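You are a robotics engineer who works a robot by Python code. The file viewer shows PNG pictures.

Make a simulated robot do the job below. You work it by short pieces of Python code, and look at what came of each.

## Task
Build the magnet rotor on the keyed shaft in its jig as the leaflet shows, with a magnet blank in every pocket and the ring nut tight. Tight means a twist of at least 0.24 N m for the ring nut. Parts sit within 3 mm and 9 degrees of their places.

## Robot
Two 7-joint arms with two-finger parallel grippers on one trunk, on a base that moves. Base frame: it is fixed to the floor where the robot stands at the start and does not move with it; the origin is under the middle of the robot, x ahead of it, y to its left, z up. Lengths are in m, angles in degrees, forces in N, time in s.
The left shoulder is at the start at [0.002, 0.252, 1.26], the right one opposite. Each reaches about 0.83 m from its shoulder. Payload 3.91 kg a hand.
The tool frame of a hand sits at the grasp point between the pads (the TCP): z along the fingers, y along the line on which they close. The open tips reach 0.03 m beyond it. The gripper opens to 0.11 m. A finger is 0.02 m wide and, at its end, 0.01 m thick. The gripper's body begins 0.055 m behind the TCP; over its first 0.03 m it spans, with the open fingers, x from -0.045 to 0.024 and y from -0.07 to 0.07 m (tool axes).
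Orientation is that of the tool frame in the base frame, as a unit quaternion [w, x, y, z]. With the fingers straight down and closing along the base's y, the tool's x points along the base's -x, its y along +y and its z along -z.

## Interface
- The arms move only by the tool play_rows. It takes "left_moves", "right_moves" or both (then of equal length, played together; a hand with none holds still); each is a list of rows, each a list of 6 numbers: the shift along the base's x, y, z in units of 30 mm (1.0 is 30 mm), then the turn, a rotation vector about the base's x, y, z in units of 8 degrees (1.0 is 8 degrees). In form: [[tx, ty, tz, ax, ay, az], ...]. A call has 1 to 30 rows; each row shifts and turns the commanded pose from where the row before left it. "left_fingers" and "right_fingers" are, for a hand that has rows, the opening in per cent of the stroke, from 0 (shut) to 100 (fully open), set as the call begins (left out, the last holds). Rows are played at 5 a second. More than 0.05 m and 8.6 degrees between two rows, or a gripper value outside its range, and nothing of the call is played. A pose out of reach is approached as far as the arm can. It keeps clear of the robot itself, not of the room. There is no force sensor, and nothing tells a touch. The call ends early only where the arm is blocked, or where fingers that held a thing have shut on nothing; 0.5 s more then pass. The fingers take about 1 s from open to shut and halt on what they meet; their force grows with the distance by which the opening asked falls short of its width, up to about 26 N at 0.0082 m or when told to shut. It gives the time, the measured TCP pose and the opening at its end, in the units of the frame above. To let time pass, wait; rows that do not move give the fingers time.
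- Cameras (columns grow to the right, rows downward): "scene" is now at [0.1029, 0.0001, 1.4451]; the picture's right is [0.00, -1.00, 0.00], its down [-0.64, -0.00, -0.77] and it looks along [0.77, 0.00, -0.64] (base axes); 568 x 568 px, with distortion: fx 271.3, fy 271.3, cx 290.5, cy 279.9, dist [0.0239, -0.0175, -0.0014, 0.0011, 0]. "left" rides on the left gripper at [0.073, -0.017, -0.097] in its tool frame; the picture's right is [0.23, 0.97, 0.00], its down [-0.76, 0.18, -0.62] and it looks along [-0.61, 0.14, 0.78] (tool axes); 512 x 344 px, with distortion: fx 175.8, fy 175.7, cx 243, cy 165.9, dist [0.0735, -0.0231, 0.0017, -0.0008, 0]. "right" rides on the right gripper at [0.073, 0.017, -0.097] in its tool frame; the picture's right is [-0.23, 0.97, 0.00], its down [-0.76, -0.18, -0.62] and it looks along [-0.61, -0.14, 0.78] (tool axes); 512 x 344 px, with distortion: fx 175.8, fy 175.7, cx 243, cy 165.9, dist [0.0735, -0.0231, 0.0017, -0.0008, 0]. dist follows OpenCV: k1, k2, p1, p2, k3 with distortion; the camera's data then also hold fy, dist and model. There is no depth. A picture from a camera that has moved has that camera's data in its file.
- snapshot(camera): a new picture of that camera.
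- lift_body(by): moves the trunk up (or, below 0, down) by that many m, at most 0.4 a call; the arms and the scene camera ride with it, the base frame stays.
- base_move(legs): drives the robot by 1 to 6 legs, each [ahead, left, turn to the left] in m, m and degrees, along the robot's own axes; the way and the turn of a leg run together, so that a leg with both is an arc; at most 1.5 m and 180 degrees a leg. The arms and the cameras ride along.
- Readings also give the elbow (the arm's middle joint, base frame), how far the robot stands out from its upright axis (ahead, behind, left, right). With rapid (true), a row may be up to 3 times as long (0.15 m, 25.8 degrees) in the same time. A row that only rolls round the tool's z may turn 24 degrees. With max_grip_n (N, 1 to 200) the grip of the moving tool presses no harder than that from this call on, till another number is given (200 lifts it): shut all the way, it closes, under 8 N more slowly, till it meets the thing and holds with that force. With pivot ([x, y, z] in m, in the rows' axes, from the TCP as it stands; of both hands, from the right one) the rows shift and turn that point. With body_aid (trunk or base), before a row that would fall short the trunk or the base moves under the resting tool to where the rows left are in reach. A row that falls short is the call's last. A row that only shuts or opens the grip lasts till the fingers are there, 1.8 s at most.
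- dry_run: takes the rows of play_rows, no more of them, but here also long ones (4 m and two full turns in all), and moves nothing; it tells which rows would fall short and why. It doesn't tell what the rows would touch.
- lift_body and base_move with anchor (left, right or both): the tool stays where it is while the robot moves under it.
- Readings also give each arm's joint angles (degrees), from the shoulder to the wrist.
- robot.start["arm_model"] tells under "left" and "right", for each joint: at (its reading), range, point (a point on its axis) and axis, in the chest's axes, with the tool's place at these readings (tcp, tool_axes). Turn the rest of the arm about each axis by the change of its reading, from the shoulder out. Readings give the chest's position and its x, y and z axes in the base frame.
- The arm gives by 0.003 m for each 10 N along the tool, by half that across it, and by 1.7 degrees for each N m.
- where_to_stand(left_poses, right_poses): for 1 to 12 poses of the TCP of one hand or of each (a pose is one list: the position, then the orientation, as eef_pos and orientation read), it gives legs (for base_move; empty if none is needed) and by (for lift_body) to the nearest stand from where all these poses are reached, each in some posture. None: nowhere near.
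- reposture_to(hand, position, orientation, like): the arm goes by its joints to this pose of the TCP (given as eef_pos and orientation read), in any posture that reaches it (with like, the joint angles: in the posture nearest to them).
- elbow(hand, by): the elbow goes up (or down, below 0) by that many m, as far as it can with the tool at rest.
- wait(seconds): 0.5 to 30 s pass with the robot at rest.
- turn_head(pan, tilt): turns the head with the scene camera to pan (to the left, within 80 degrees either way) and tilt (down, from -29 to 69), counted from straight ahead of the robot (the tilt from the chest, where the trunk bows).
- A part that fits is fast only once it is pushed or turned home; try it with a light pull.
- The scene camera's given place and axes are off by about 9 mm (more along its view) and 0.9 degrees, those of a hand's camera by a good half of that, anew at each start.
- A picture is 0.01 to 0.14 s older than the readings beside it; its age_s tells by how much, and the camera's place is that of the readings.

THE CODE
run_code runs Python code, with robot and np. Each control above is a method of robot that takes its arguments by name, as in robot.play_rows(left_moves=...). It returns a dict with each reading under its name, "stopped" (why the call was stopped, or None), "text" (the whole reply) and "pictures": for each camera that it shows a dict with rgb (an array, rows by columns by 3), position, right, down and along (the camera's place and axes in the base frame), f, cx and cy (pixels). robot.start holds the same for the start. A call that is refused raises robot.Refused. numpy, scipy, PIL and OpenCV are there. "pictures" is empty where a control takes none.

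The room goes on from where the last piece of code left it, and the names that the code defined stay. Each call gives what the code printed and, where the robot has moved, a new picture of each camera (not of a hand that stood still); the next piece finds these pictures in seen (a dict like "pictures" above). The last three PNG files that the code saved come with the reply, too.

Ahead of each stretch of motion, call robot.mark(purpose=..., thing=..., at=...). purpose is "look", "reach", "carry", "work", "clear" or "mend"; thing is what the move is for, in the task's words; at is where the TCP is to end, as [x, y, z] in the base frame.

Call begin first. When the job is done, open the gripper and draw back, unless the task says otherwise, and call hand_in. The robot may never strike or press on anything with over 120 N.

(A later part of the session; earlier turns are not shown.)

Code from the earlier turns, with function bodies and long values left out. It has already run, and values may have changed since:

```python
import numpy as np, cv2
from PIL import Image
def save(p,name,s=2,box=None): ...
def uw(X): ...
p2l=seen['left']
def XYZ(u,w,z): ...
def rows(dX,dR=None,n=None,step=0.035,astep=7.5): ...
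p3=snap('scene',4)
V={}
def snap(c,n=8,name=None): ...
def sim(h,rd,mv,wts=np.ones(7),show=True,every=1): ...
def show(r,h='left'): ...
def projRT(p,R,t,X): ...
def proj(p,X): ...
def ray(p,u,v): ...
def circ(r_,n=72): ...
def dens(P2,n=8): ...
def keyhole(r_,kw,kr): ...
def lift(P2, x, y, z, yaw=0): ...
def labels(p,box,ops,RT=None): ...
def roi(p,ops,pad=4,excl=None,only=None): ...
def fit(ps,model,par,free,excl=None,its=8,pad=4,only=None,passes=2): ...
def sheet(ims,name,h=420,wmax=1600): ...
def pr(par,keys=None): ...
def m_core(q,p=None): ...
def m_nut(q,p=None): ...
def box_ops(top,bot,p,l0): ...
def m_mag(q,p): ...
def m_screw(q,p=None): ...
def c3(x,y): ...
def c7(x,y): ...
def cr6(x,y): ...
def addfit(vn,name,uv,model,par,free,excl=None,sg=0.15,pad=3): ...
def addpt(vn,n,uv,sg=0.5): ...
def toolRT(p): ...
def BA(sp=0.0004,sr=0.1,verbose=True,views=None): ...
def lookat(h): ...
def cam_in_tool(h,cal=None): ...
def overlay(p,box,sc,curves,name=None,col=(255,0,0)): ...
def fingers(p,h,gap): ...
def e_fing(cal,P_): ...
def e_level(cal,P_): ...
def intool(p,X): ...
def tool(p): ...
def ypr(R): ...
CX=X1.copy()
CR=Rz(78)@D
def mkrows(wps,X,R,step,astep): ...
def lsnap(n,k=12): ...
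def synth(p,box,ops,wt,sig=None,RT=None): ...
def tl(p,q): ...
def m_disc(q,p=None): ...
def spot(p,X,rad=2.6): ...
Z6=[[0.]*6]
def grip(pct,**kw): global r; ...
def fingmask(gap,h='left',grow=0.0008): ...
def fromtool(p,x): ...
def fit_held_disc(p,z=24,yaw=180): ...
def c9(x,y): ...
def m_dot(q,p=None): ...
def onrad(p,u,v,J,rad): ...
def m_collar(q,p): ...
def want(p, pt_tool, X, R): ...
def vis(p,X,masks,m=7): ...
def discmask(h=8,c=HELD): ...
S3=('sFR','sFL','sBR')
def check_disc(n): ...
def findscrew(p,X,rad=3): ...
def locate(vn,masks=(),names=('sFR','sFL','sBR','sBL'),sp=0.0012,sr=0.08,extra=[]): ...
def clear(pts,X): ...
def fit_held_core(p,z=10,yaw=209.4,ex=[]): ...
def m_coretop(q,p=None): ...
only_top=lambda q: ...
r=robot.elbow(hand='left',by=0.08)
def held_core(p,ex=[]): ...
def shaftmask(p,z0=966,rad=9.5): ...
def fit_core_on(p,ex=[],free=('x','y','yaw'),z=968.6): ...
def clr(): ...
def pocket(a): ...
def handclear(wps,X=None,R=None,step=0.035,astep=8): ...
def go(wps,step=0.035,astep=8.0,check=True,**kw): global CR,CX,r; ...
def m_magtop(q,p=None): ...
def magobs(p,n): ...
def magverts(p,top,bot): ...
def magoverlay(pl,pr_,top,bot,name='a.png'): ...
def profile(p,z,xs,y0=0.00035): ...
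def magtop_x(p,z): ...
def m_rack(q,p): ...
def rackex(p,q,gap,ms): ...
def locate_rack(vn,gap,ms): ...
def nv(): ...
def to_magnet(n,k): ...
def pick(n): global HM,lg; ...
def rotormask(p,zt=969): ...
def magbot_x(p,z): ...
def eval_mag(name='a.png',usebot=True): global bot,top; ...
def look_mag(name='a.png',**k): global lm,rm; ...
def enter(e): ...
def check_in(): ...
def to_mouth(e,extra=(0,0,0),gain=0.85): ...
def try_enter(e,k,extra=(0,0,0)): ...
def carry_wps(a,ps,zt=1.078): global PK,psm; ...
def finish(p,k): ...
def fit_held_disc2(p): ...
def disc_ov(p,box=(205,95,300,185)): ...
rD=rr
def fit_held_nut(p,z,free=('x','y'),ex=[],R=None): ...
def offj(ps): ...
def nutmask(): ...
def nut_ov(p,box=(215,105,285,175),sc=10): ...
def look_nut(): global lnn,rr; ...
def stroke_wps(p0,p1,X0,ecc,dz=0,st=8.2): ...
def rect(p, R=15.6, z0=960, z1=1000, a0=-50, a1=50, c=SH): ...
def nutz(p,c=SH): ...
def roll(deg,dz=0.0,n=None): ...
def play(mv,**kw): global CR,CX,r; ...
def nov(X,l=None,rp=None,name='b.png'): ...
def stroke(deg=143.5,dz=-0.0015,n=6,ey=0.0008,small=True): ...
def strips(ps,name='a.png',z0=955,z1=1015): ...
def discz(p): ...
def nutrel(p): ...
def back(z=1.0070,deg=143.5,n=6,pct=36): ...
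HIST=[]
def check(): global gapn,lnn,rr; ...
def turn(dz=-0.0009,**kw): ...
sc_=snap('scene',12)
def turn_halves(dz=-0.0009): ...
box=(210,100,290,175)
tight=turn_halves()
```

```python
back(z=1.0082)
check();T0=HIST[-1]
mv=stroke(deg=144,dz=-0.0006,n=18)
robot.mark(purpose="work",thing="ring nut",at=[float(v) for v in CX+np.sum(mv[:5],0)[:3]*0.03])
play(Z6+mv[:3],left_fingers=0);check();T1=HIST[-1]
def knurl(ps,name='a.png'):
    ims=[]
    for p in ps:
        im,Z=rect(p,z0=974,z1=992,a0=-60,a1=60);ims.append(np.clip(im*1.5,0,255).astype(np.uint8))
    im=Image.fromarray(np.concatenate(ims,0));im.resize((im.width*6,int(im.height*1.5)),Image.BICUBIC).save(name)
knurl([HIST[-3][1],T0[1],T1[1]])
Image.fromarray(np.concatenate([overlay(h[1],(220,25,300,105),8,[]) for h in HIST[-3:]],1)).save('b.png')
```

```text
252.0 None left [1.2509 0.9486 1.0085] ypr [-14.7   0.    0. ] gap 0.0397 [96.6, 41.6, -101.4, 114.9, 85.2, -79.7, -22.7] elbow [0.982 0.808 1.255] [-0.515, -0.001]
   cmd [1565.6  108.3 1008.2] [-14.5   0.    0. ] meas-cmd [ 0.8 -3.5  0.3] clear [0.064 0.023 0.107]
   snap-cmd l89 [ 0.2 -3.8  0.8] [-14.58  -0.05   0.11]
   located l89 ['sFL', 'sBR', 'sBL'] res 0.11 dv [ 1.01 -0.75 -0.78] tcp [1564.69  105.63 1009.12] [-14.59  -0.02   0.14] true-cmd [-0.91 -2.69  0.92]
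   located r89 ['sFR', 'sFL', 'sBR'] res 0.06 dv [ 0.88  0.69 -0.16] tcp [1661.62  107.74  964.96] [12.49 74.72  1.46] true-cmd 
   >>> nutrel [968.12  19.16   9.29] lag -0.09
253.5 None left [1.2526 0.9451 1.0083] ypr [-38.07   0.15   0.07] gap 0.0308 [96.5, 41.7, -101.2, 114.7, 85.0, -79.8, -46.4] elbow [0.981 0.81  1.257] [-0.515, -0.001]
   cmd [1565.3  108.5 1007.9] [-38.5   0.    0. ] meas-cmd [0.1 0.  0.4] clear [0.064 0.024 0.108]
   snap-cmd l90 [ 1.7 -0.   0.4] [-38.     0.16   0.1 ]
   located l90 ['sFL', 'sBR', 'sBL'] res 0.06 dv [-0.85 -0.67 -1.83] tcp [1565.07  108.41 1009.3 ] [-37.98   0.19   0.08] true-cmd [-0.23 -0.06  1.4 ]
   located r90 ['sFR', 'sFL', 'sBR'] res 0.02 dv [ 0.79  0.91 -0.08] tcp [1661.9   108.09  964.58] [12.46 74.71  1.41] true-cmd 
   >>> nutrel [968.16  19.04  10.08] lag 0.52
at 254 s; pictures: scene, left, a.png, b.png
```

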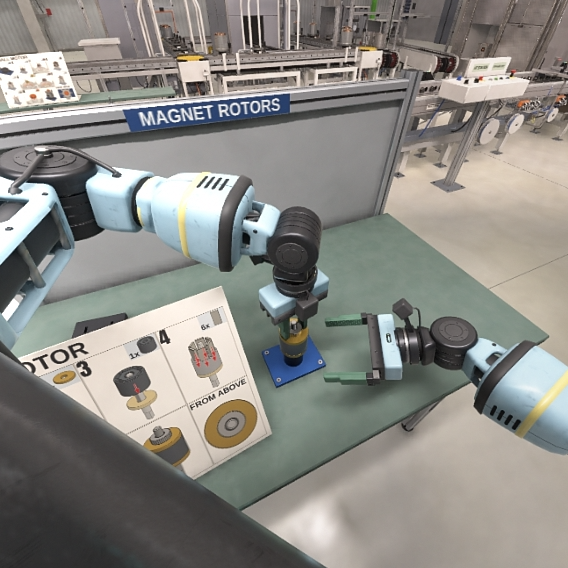

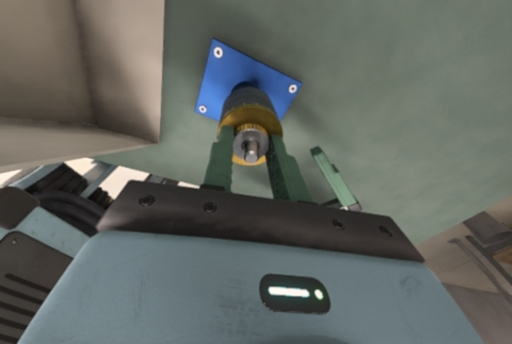

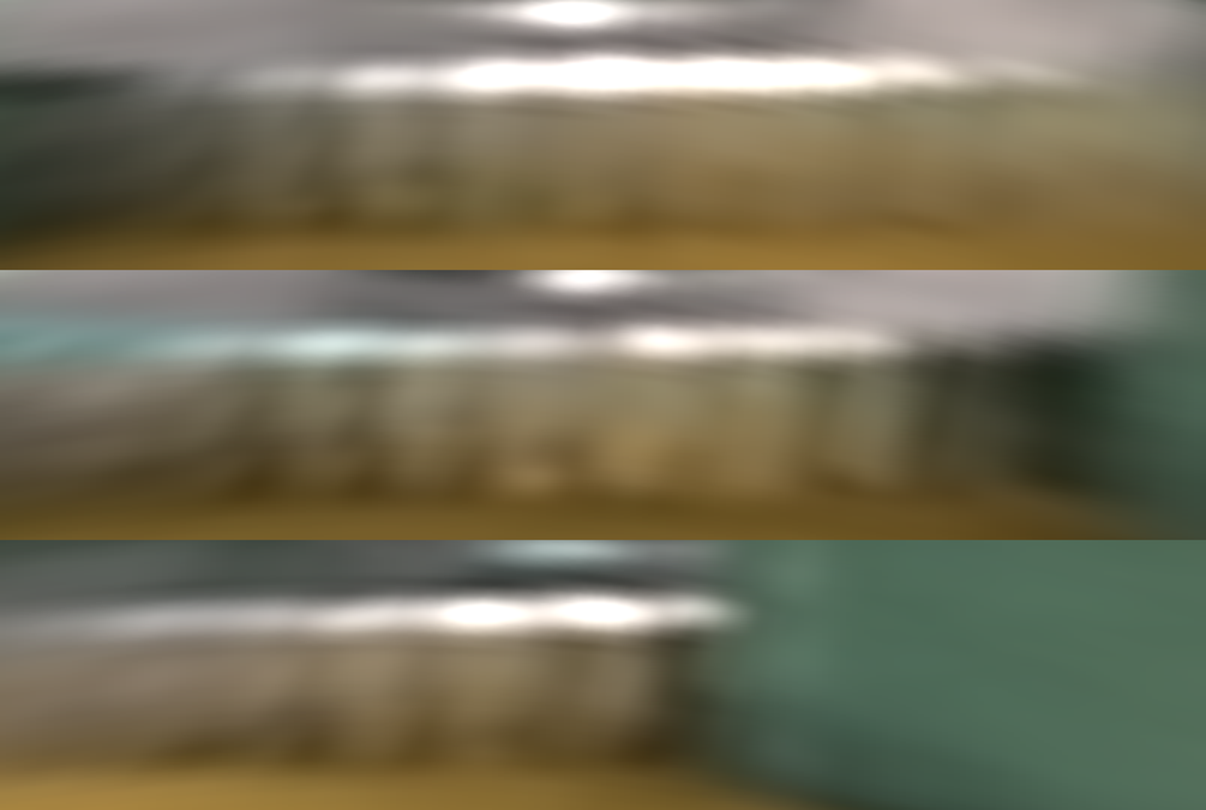

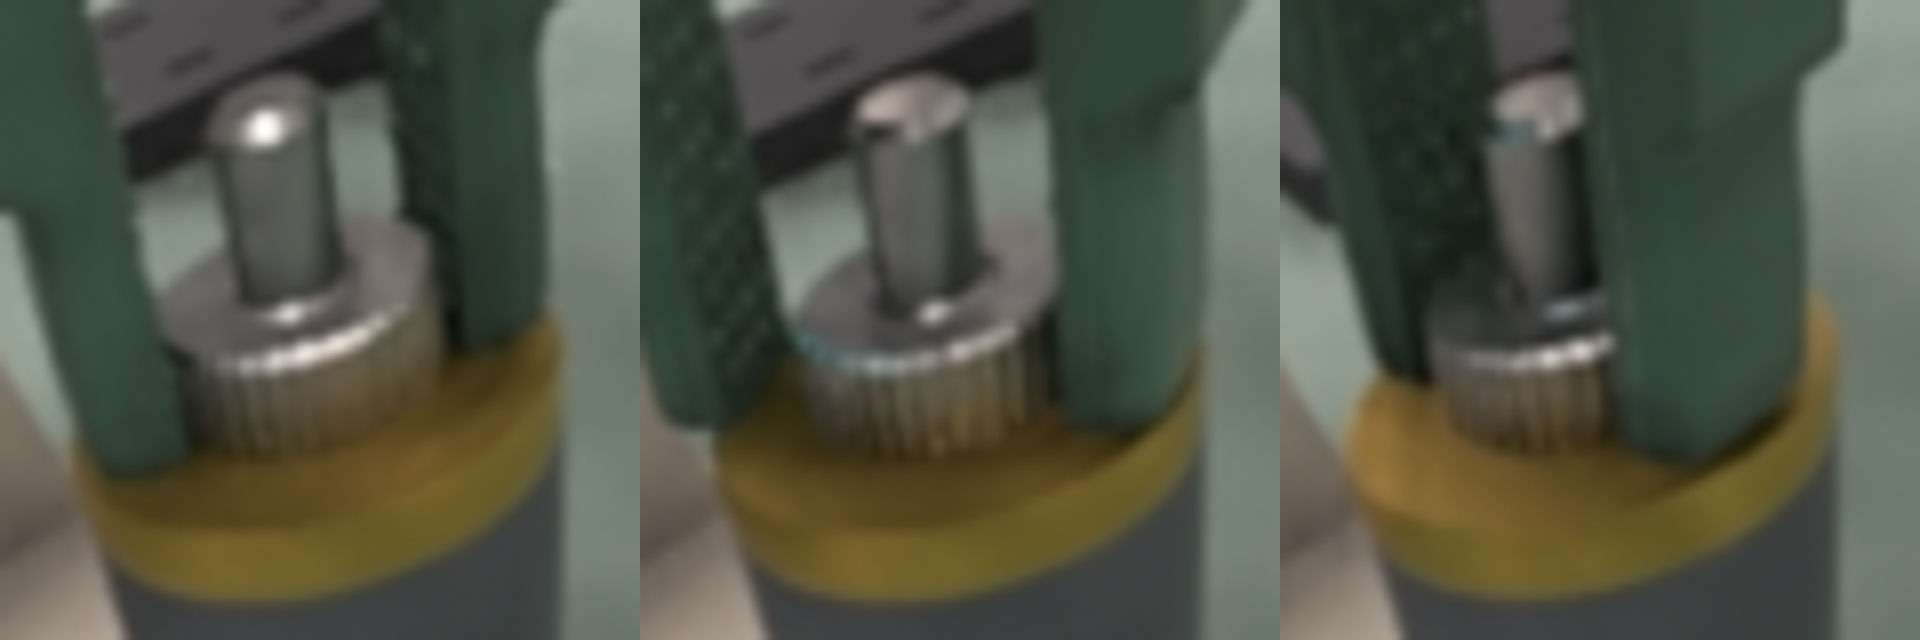

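```python
mv2=[list(np.array(m)*(16.9/16)) for m in mv[3:5]]
mv2=[[float(v) for v in m] for m in mv2]
play(mv2);check();T2=HIST[-1]
Image.fromarray(np.concatenate([overlay(h[0],(225,112,275,142),24,[]) for h in [T1,T2]],0)).save('a.png')
Image.fromarray(np.concatenate([overlay(h[1],(220,25,300,105),8,[]) for h in [T1,T2]],1)).save('b.png')
```

```text
254.4 None left [1.2526 0.9452 1.0082] ypr [-55.13   0.1   -0.05] gap 0.0309 [98.0, 41.6, -102.5, 114.9, 85.8, -79.1, -63.2] elbow [0.982 0.81  1.257] [-0.515, -0.001]
   cmd [1565.1  108.6 1007.9] [-55.4   0.    0. ] meas-cmd [ 0.4 -0.2  0.3] clear [0.064 0.024 0.108]
   snap-cmd l91 [ 0.7 -3.3  1. ] [-54.97  -0.07  -0.1 ]
   located l91 ['sFL', 'sBR', 'sBL'] res 0.06 dv [ 2.02 -1.97 -1.93] tcp [1565.15  108.84 1009.08] [-54.96  -0.02  -0.08] true-cmd [0.01 0.19 1.22]
   located r91 ['sFR', 'sFL', 'sBR'] res 0.03 dv [ 0.84  0.82 -0.07] tcp [1662.11  108.23  964.89] [12.64 74.7   1.61] true-cmd 
   >>> nutrel [968.32  22.24  11.93] lag 0.44
at 254 s; pictures: scene, left, a.png, b.png
```

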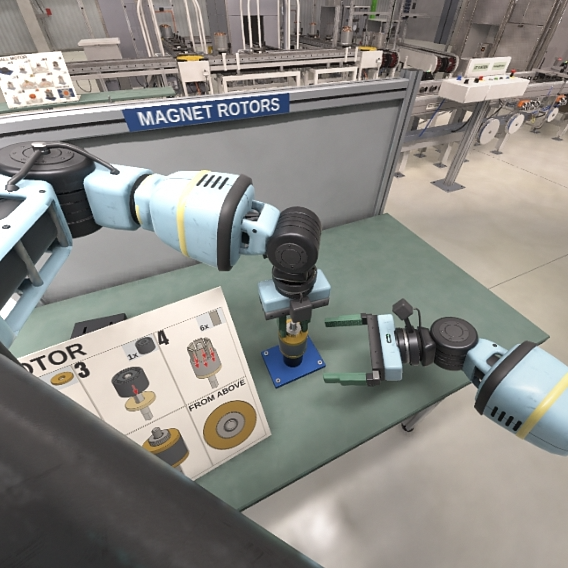

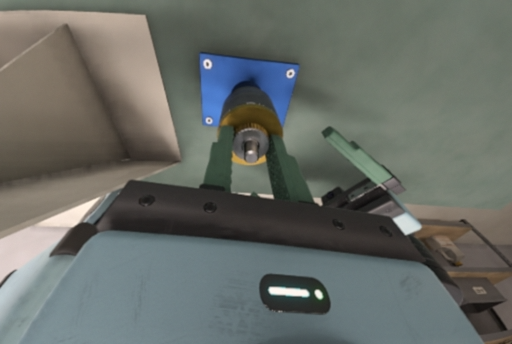

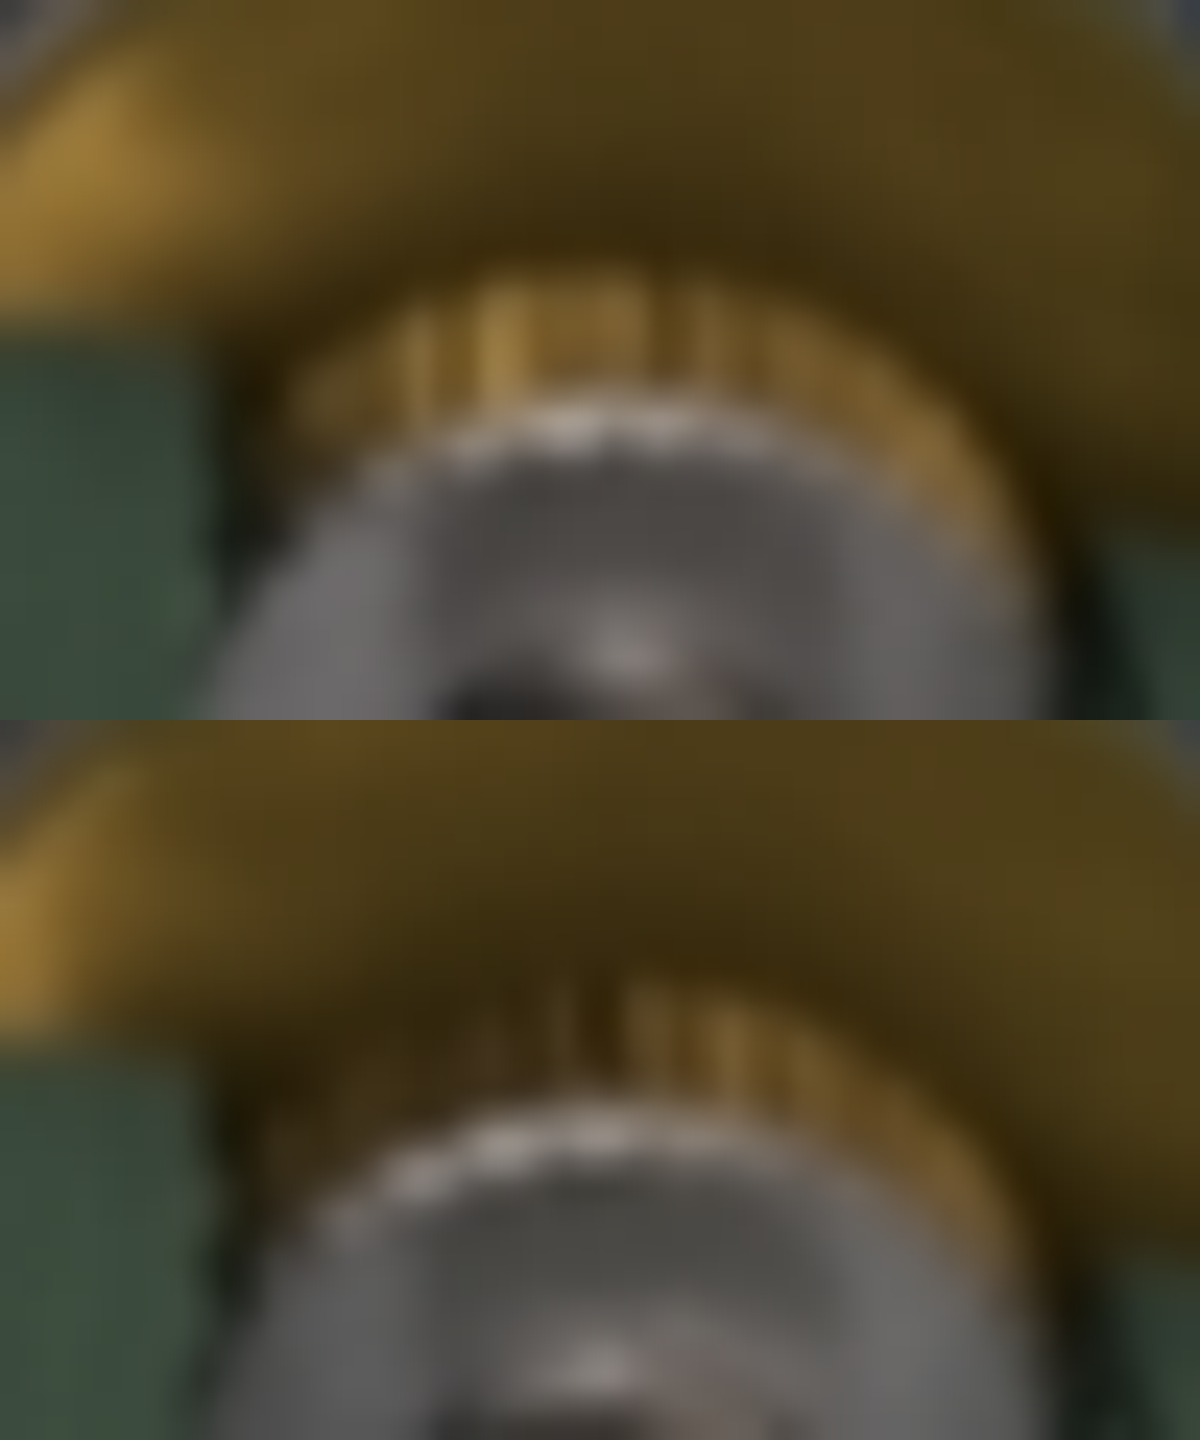

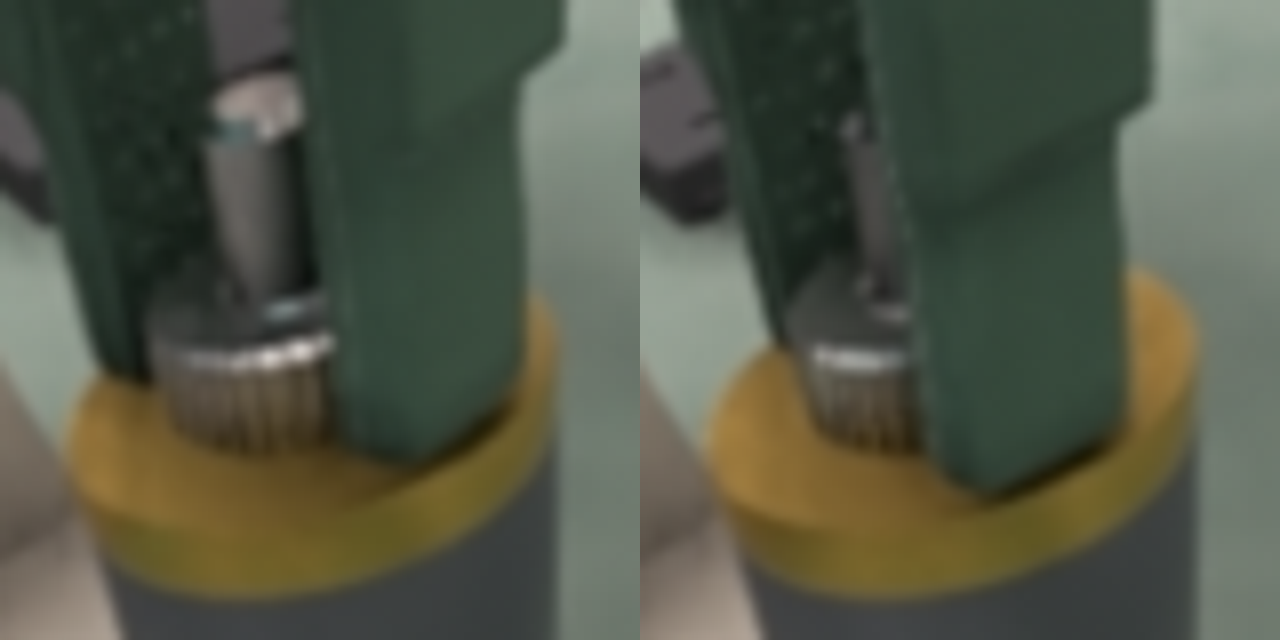

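```python
up=CX+np.array([0,0,0.055])
robot.mark(purpose="clear",thing="ring nut",at=[float(v) for v in up])
go([(CX.copy(),CR.copy(),1),(up,CR.copy(),3)],left_fingers=50)
gapn=r['left_finger_gap'];i=nv();lnn=lsnap('l'+i,10);locate('l'+i,fingmask(gapn)+rotormask(lnn,990));rr=snap('right',10,'r'+i);locate('r'+i,names=S3);print(nutrel(rr))
Image.fromarray(np.concatenate([overlay(p,(205,15,335,200),5,[]) for p in [rD,rr]],1)).save('a.png')
save(lnn,'b.png',6,(190,50,310,180))
# plan the retreat
wl=[(XYZ(1.27,0.86,1.13),CR.copy(),5)]
ml,Xl,Rl=mkrows(wl,CX,CR,0.035,8.0);mr=rows(np.array([0.07,0.01,0.07]),None,n=5)
print(handclear(wl),np.min([x[1] for x in sim('left',r,ml,show=False)],0))
print(robot.dry_run(left_moves=ml,right_moves=mr)['text'])
print(uw(np.array(r['right_eef_pos'])+[0.07,0.01,0.07]),uw(np.array(r['right_elbow'])))
```

```text
256.0 None left [1.2503 0.9483 1.0638] ypr [-55.54   0.2   -0.11] gap 0.0551 [102.7, 42.5, -98.3, 116.4, 91.9, -84.3, -63.9] elbow [0.976 0.81  1.282] [-0.515, -0.001]
   meas-cmd mm [ 0.7 -4.   0.9] clear [0.078 0.065 0.106]
   snap-cmd l92 [ 2.1 -3.2  0.5] [-55.48   0.01   0.08]
   located l92 ['sFL', 'sBR', 'sBL'] res 0.09 dv [-0.91 -1.81 -1.84] tcp [1564.66  106.56 1063.54] [-55.5    0.06   0.05] true-cmd [-0.48 -2.09  0.68]
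   located r92 ['sFR', 'sFL', 'sBR'] res 0.02 dv [ 0.76  0.85 -0.33] tcp [1661.8   107.71  964.72] [12.41 74.71  1.37] true-cmd 
[968.07  19.3   10.33]
[0.038 0.042 0.044 0.052 0.067] [0.081 0.079 0.111]
every row is in reach
[1.382 1.046 1.034] [1.499 1.4   1.089]
at 256 s; pictures: scene, left, a.png, b.png
```

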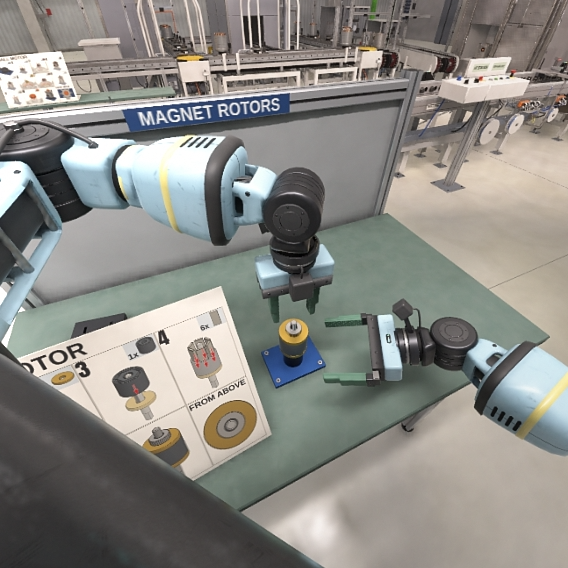

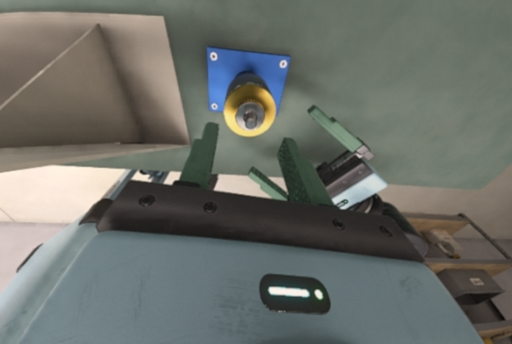

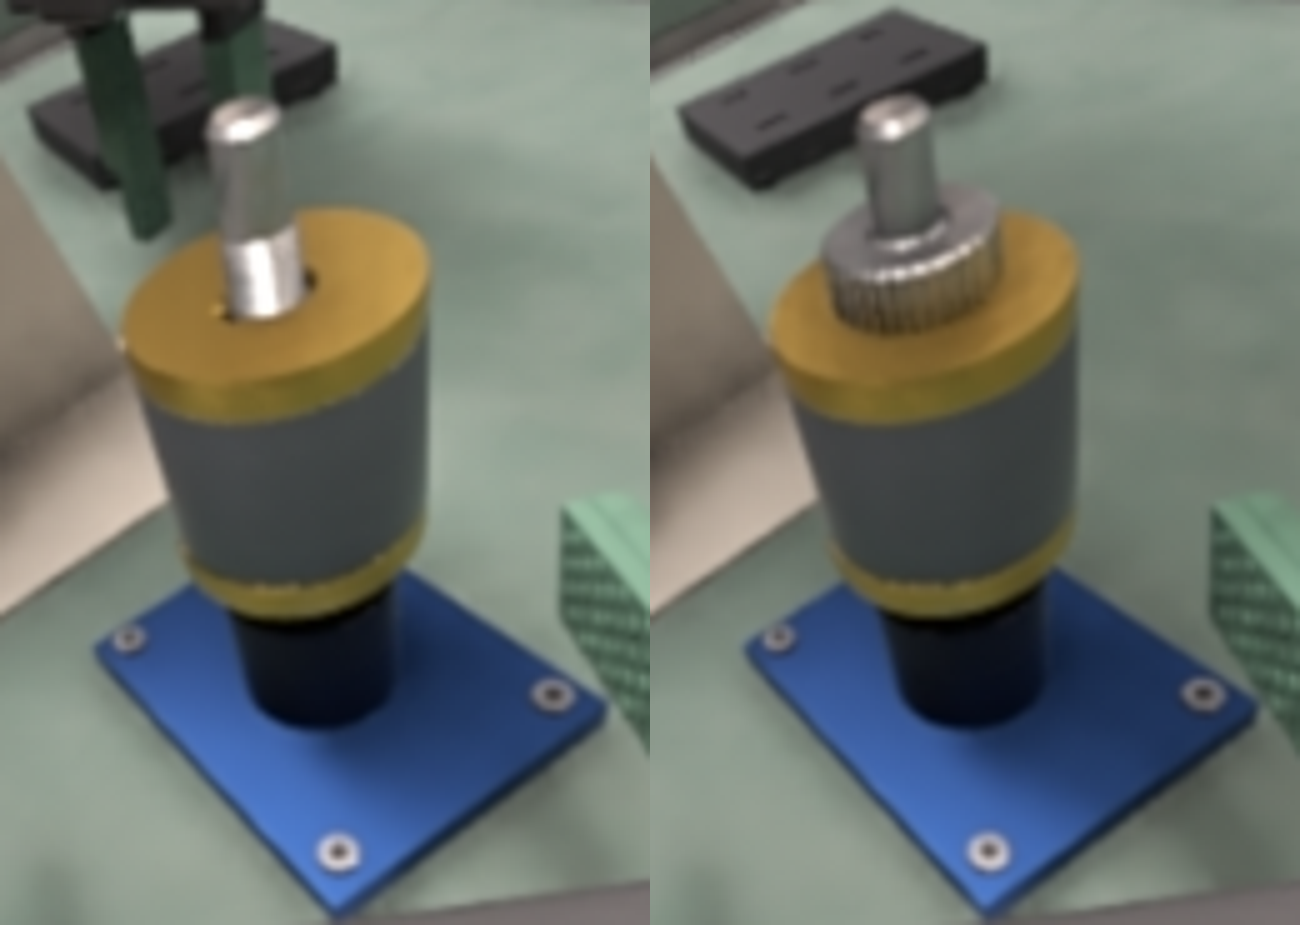

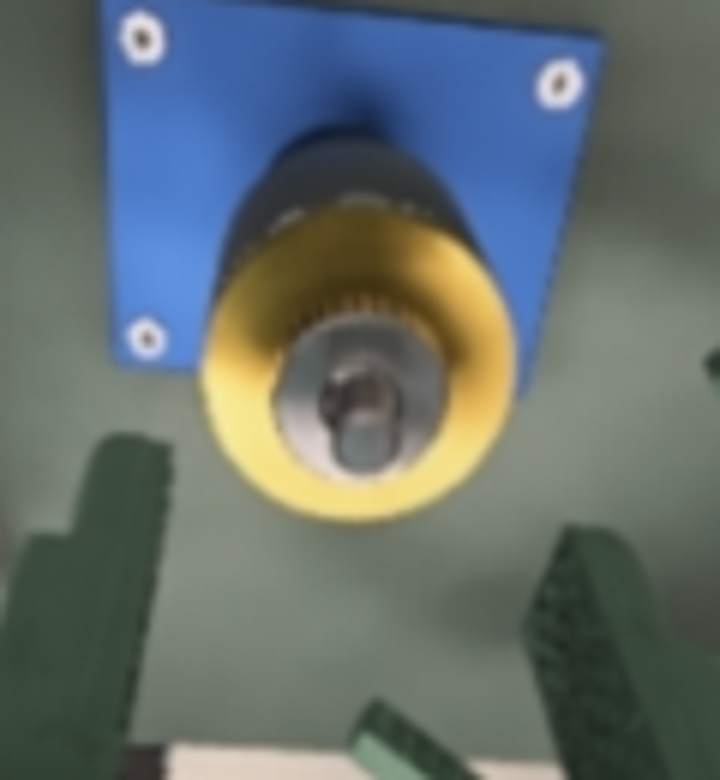

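```python
robot.mark(purpose="clear",thing="magnet rotor",at=[float(v) for v in Xl])
r=robot.play_rows(left_moves=ml,right_moves=mr,left_fingers=100);CX,CR=Xl,Rl
show(r);show(r,'right');print(clr())
sc2=snap('scene',8)
Image.fromarray(np.concatenate([overlay(p,(0,250,400,500),2,[]) for p in [V['s6'],sc2]],1)).save('a.png')
```

```text
257.4 None left [1.2696 0.8632 1.1319] ypr [-55.69  -0.05  -0.1 ] gap 0.1098 [108.1, 44.1, -95.1, 100.7, 98.6, -91.3, -81.0] elbow [0.966 0.807 1.309] [-0.515, -0.001]
257.4 None right [1.3778 1.0482 1.0354] ypr [11.59 74.71  0.62] gap 0.1099 [69.6, 30.0, -79.7, 85.3, 142.4, -54.6, 93.7] elbow [1.537 1.446 1.125] [-0.515, -0.001]
[0.092 0.141 0.144]
at 257 s; pictures: scene, right, left, a.png
```

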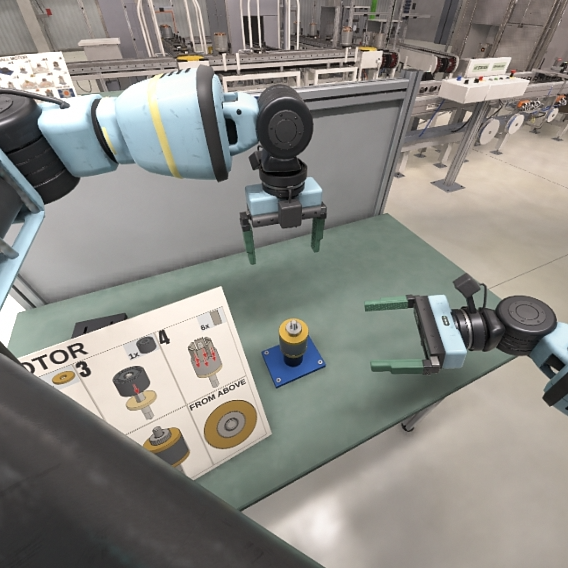

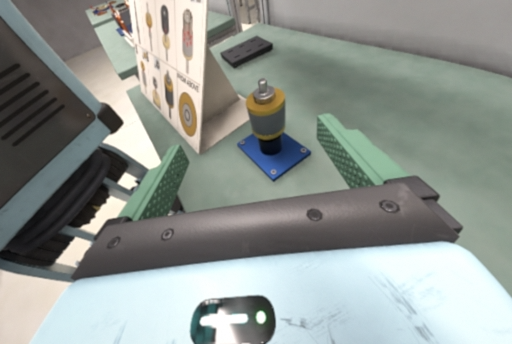

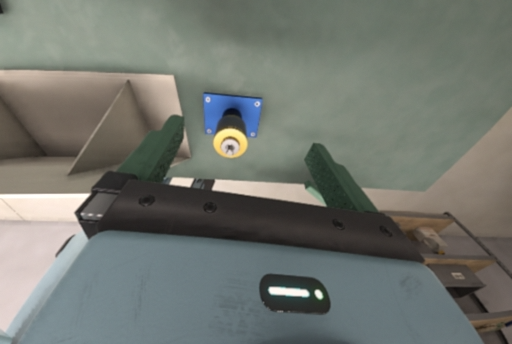

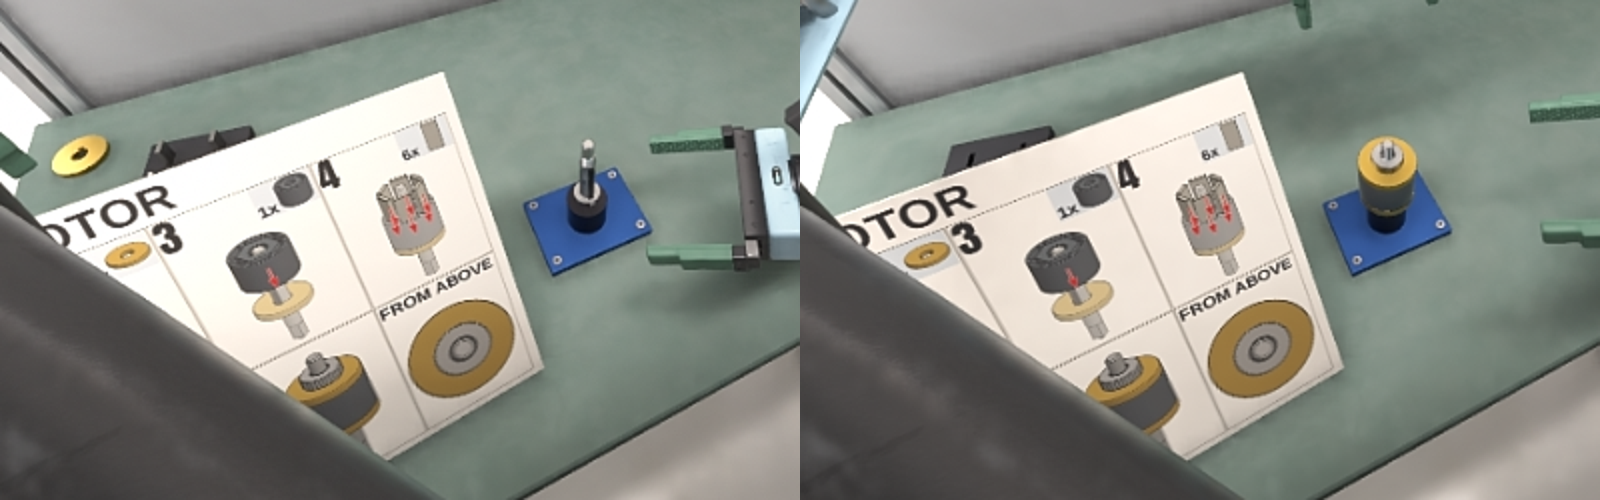

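Request:
hand_in()

```text
Handed in.
```

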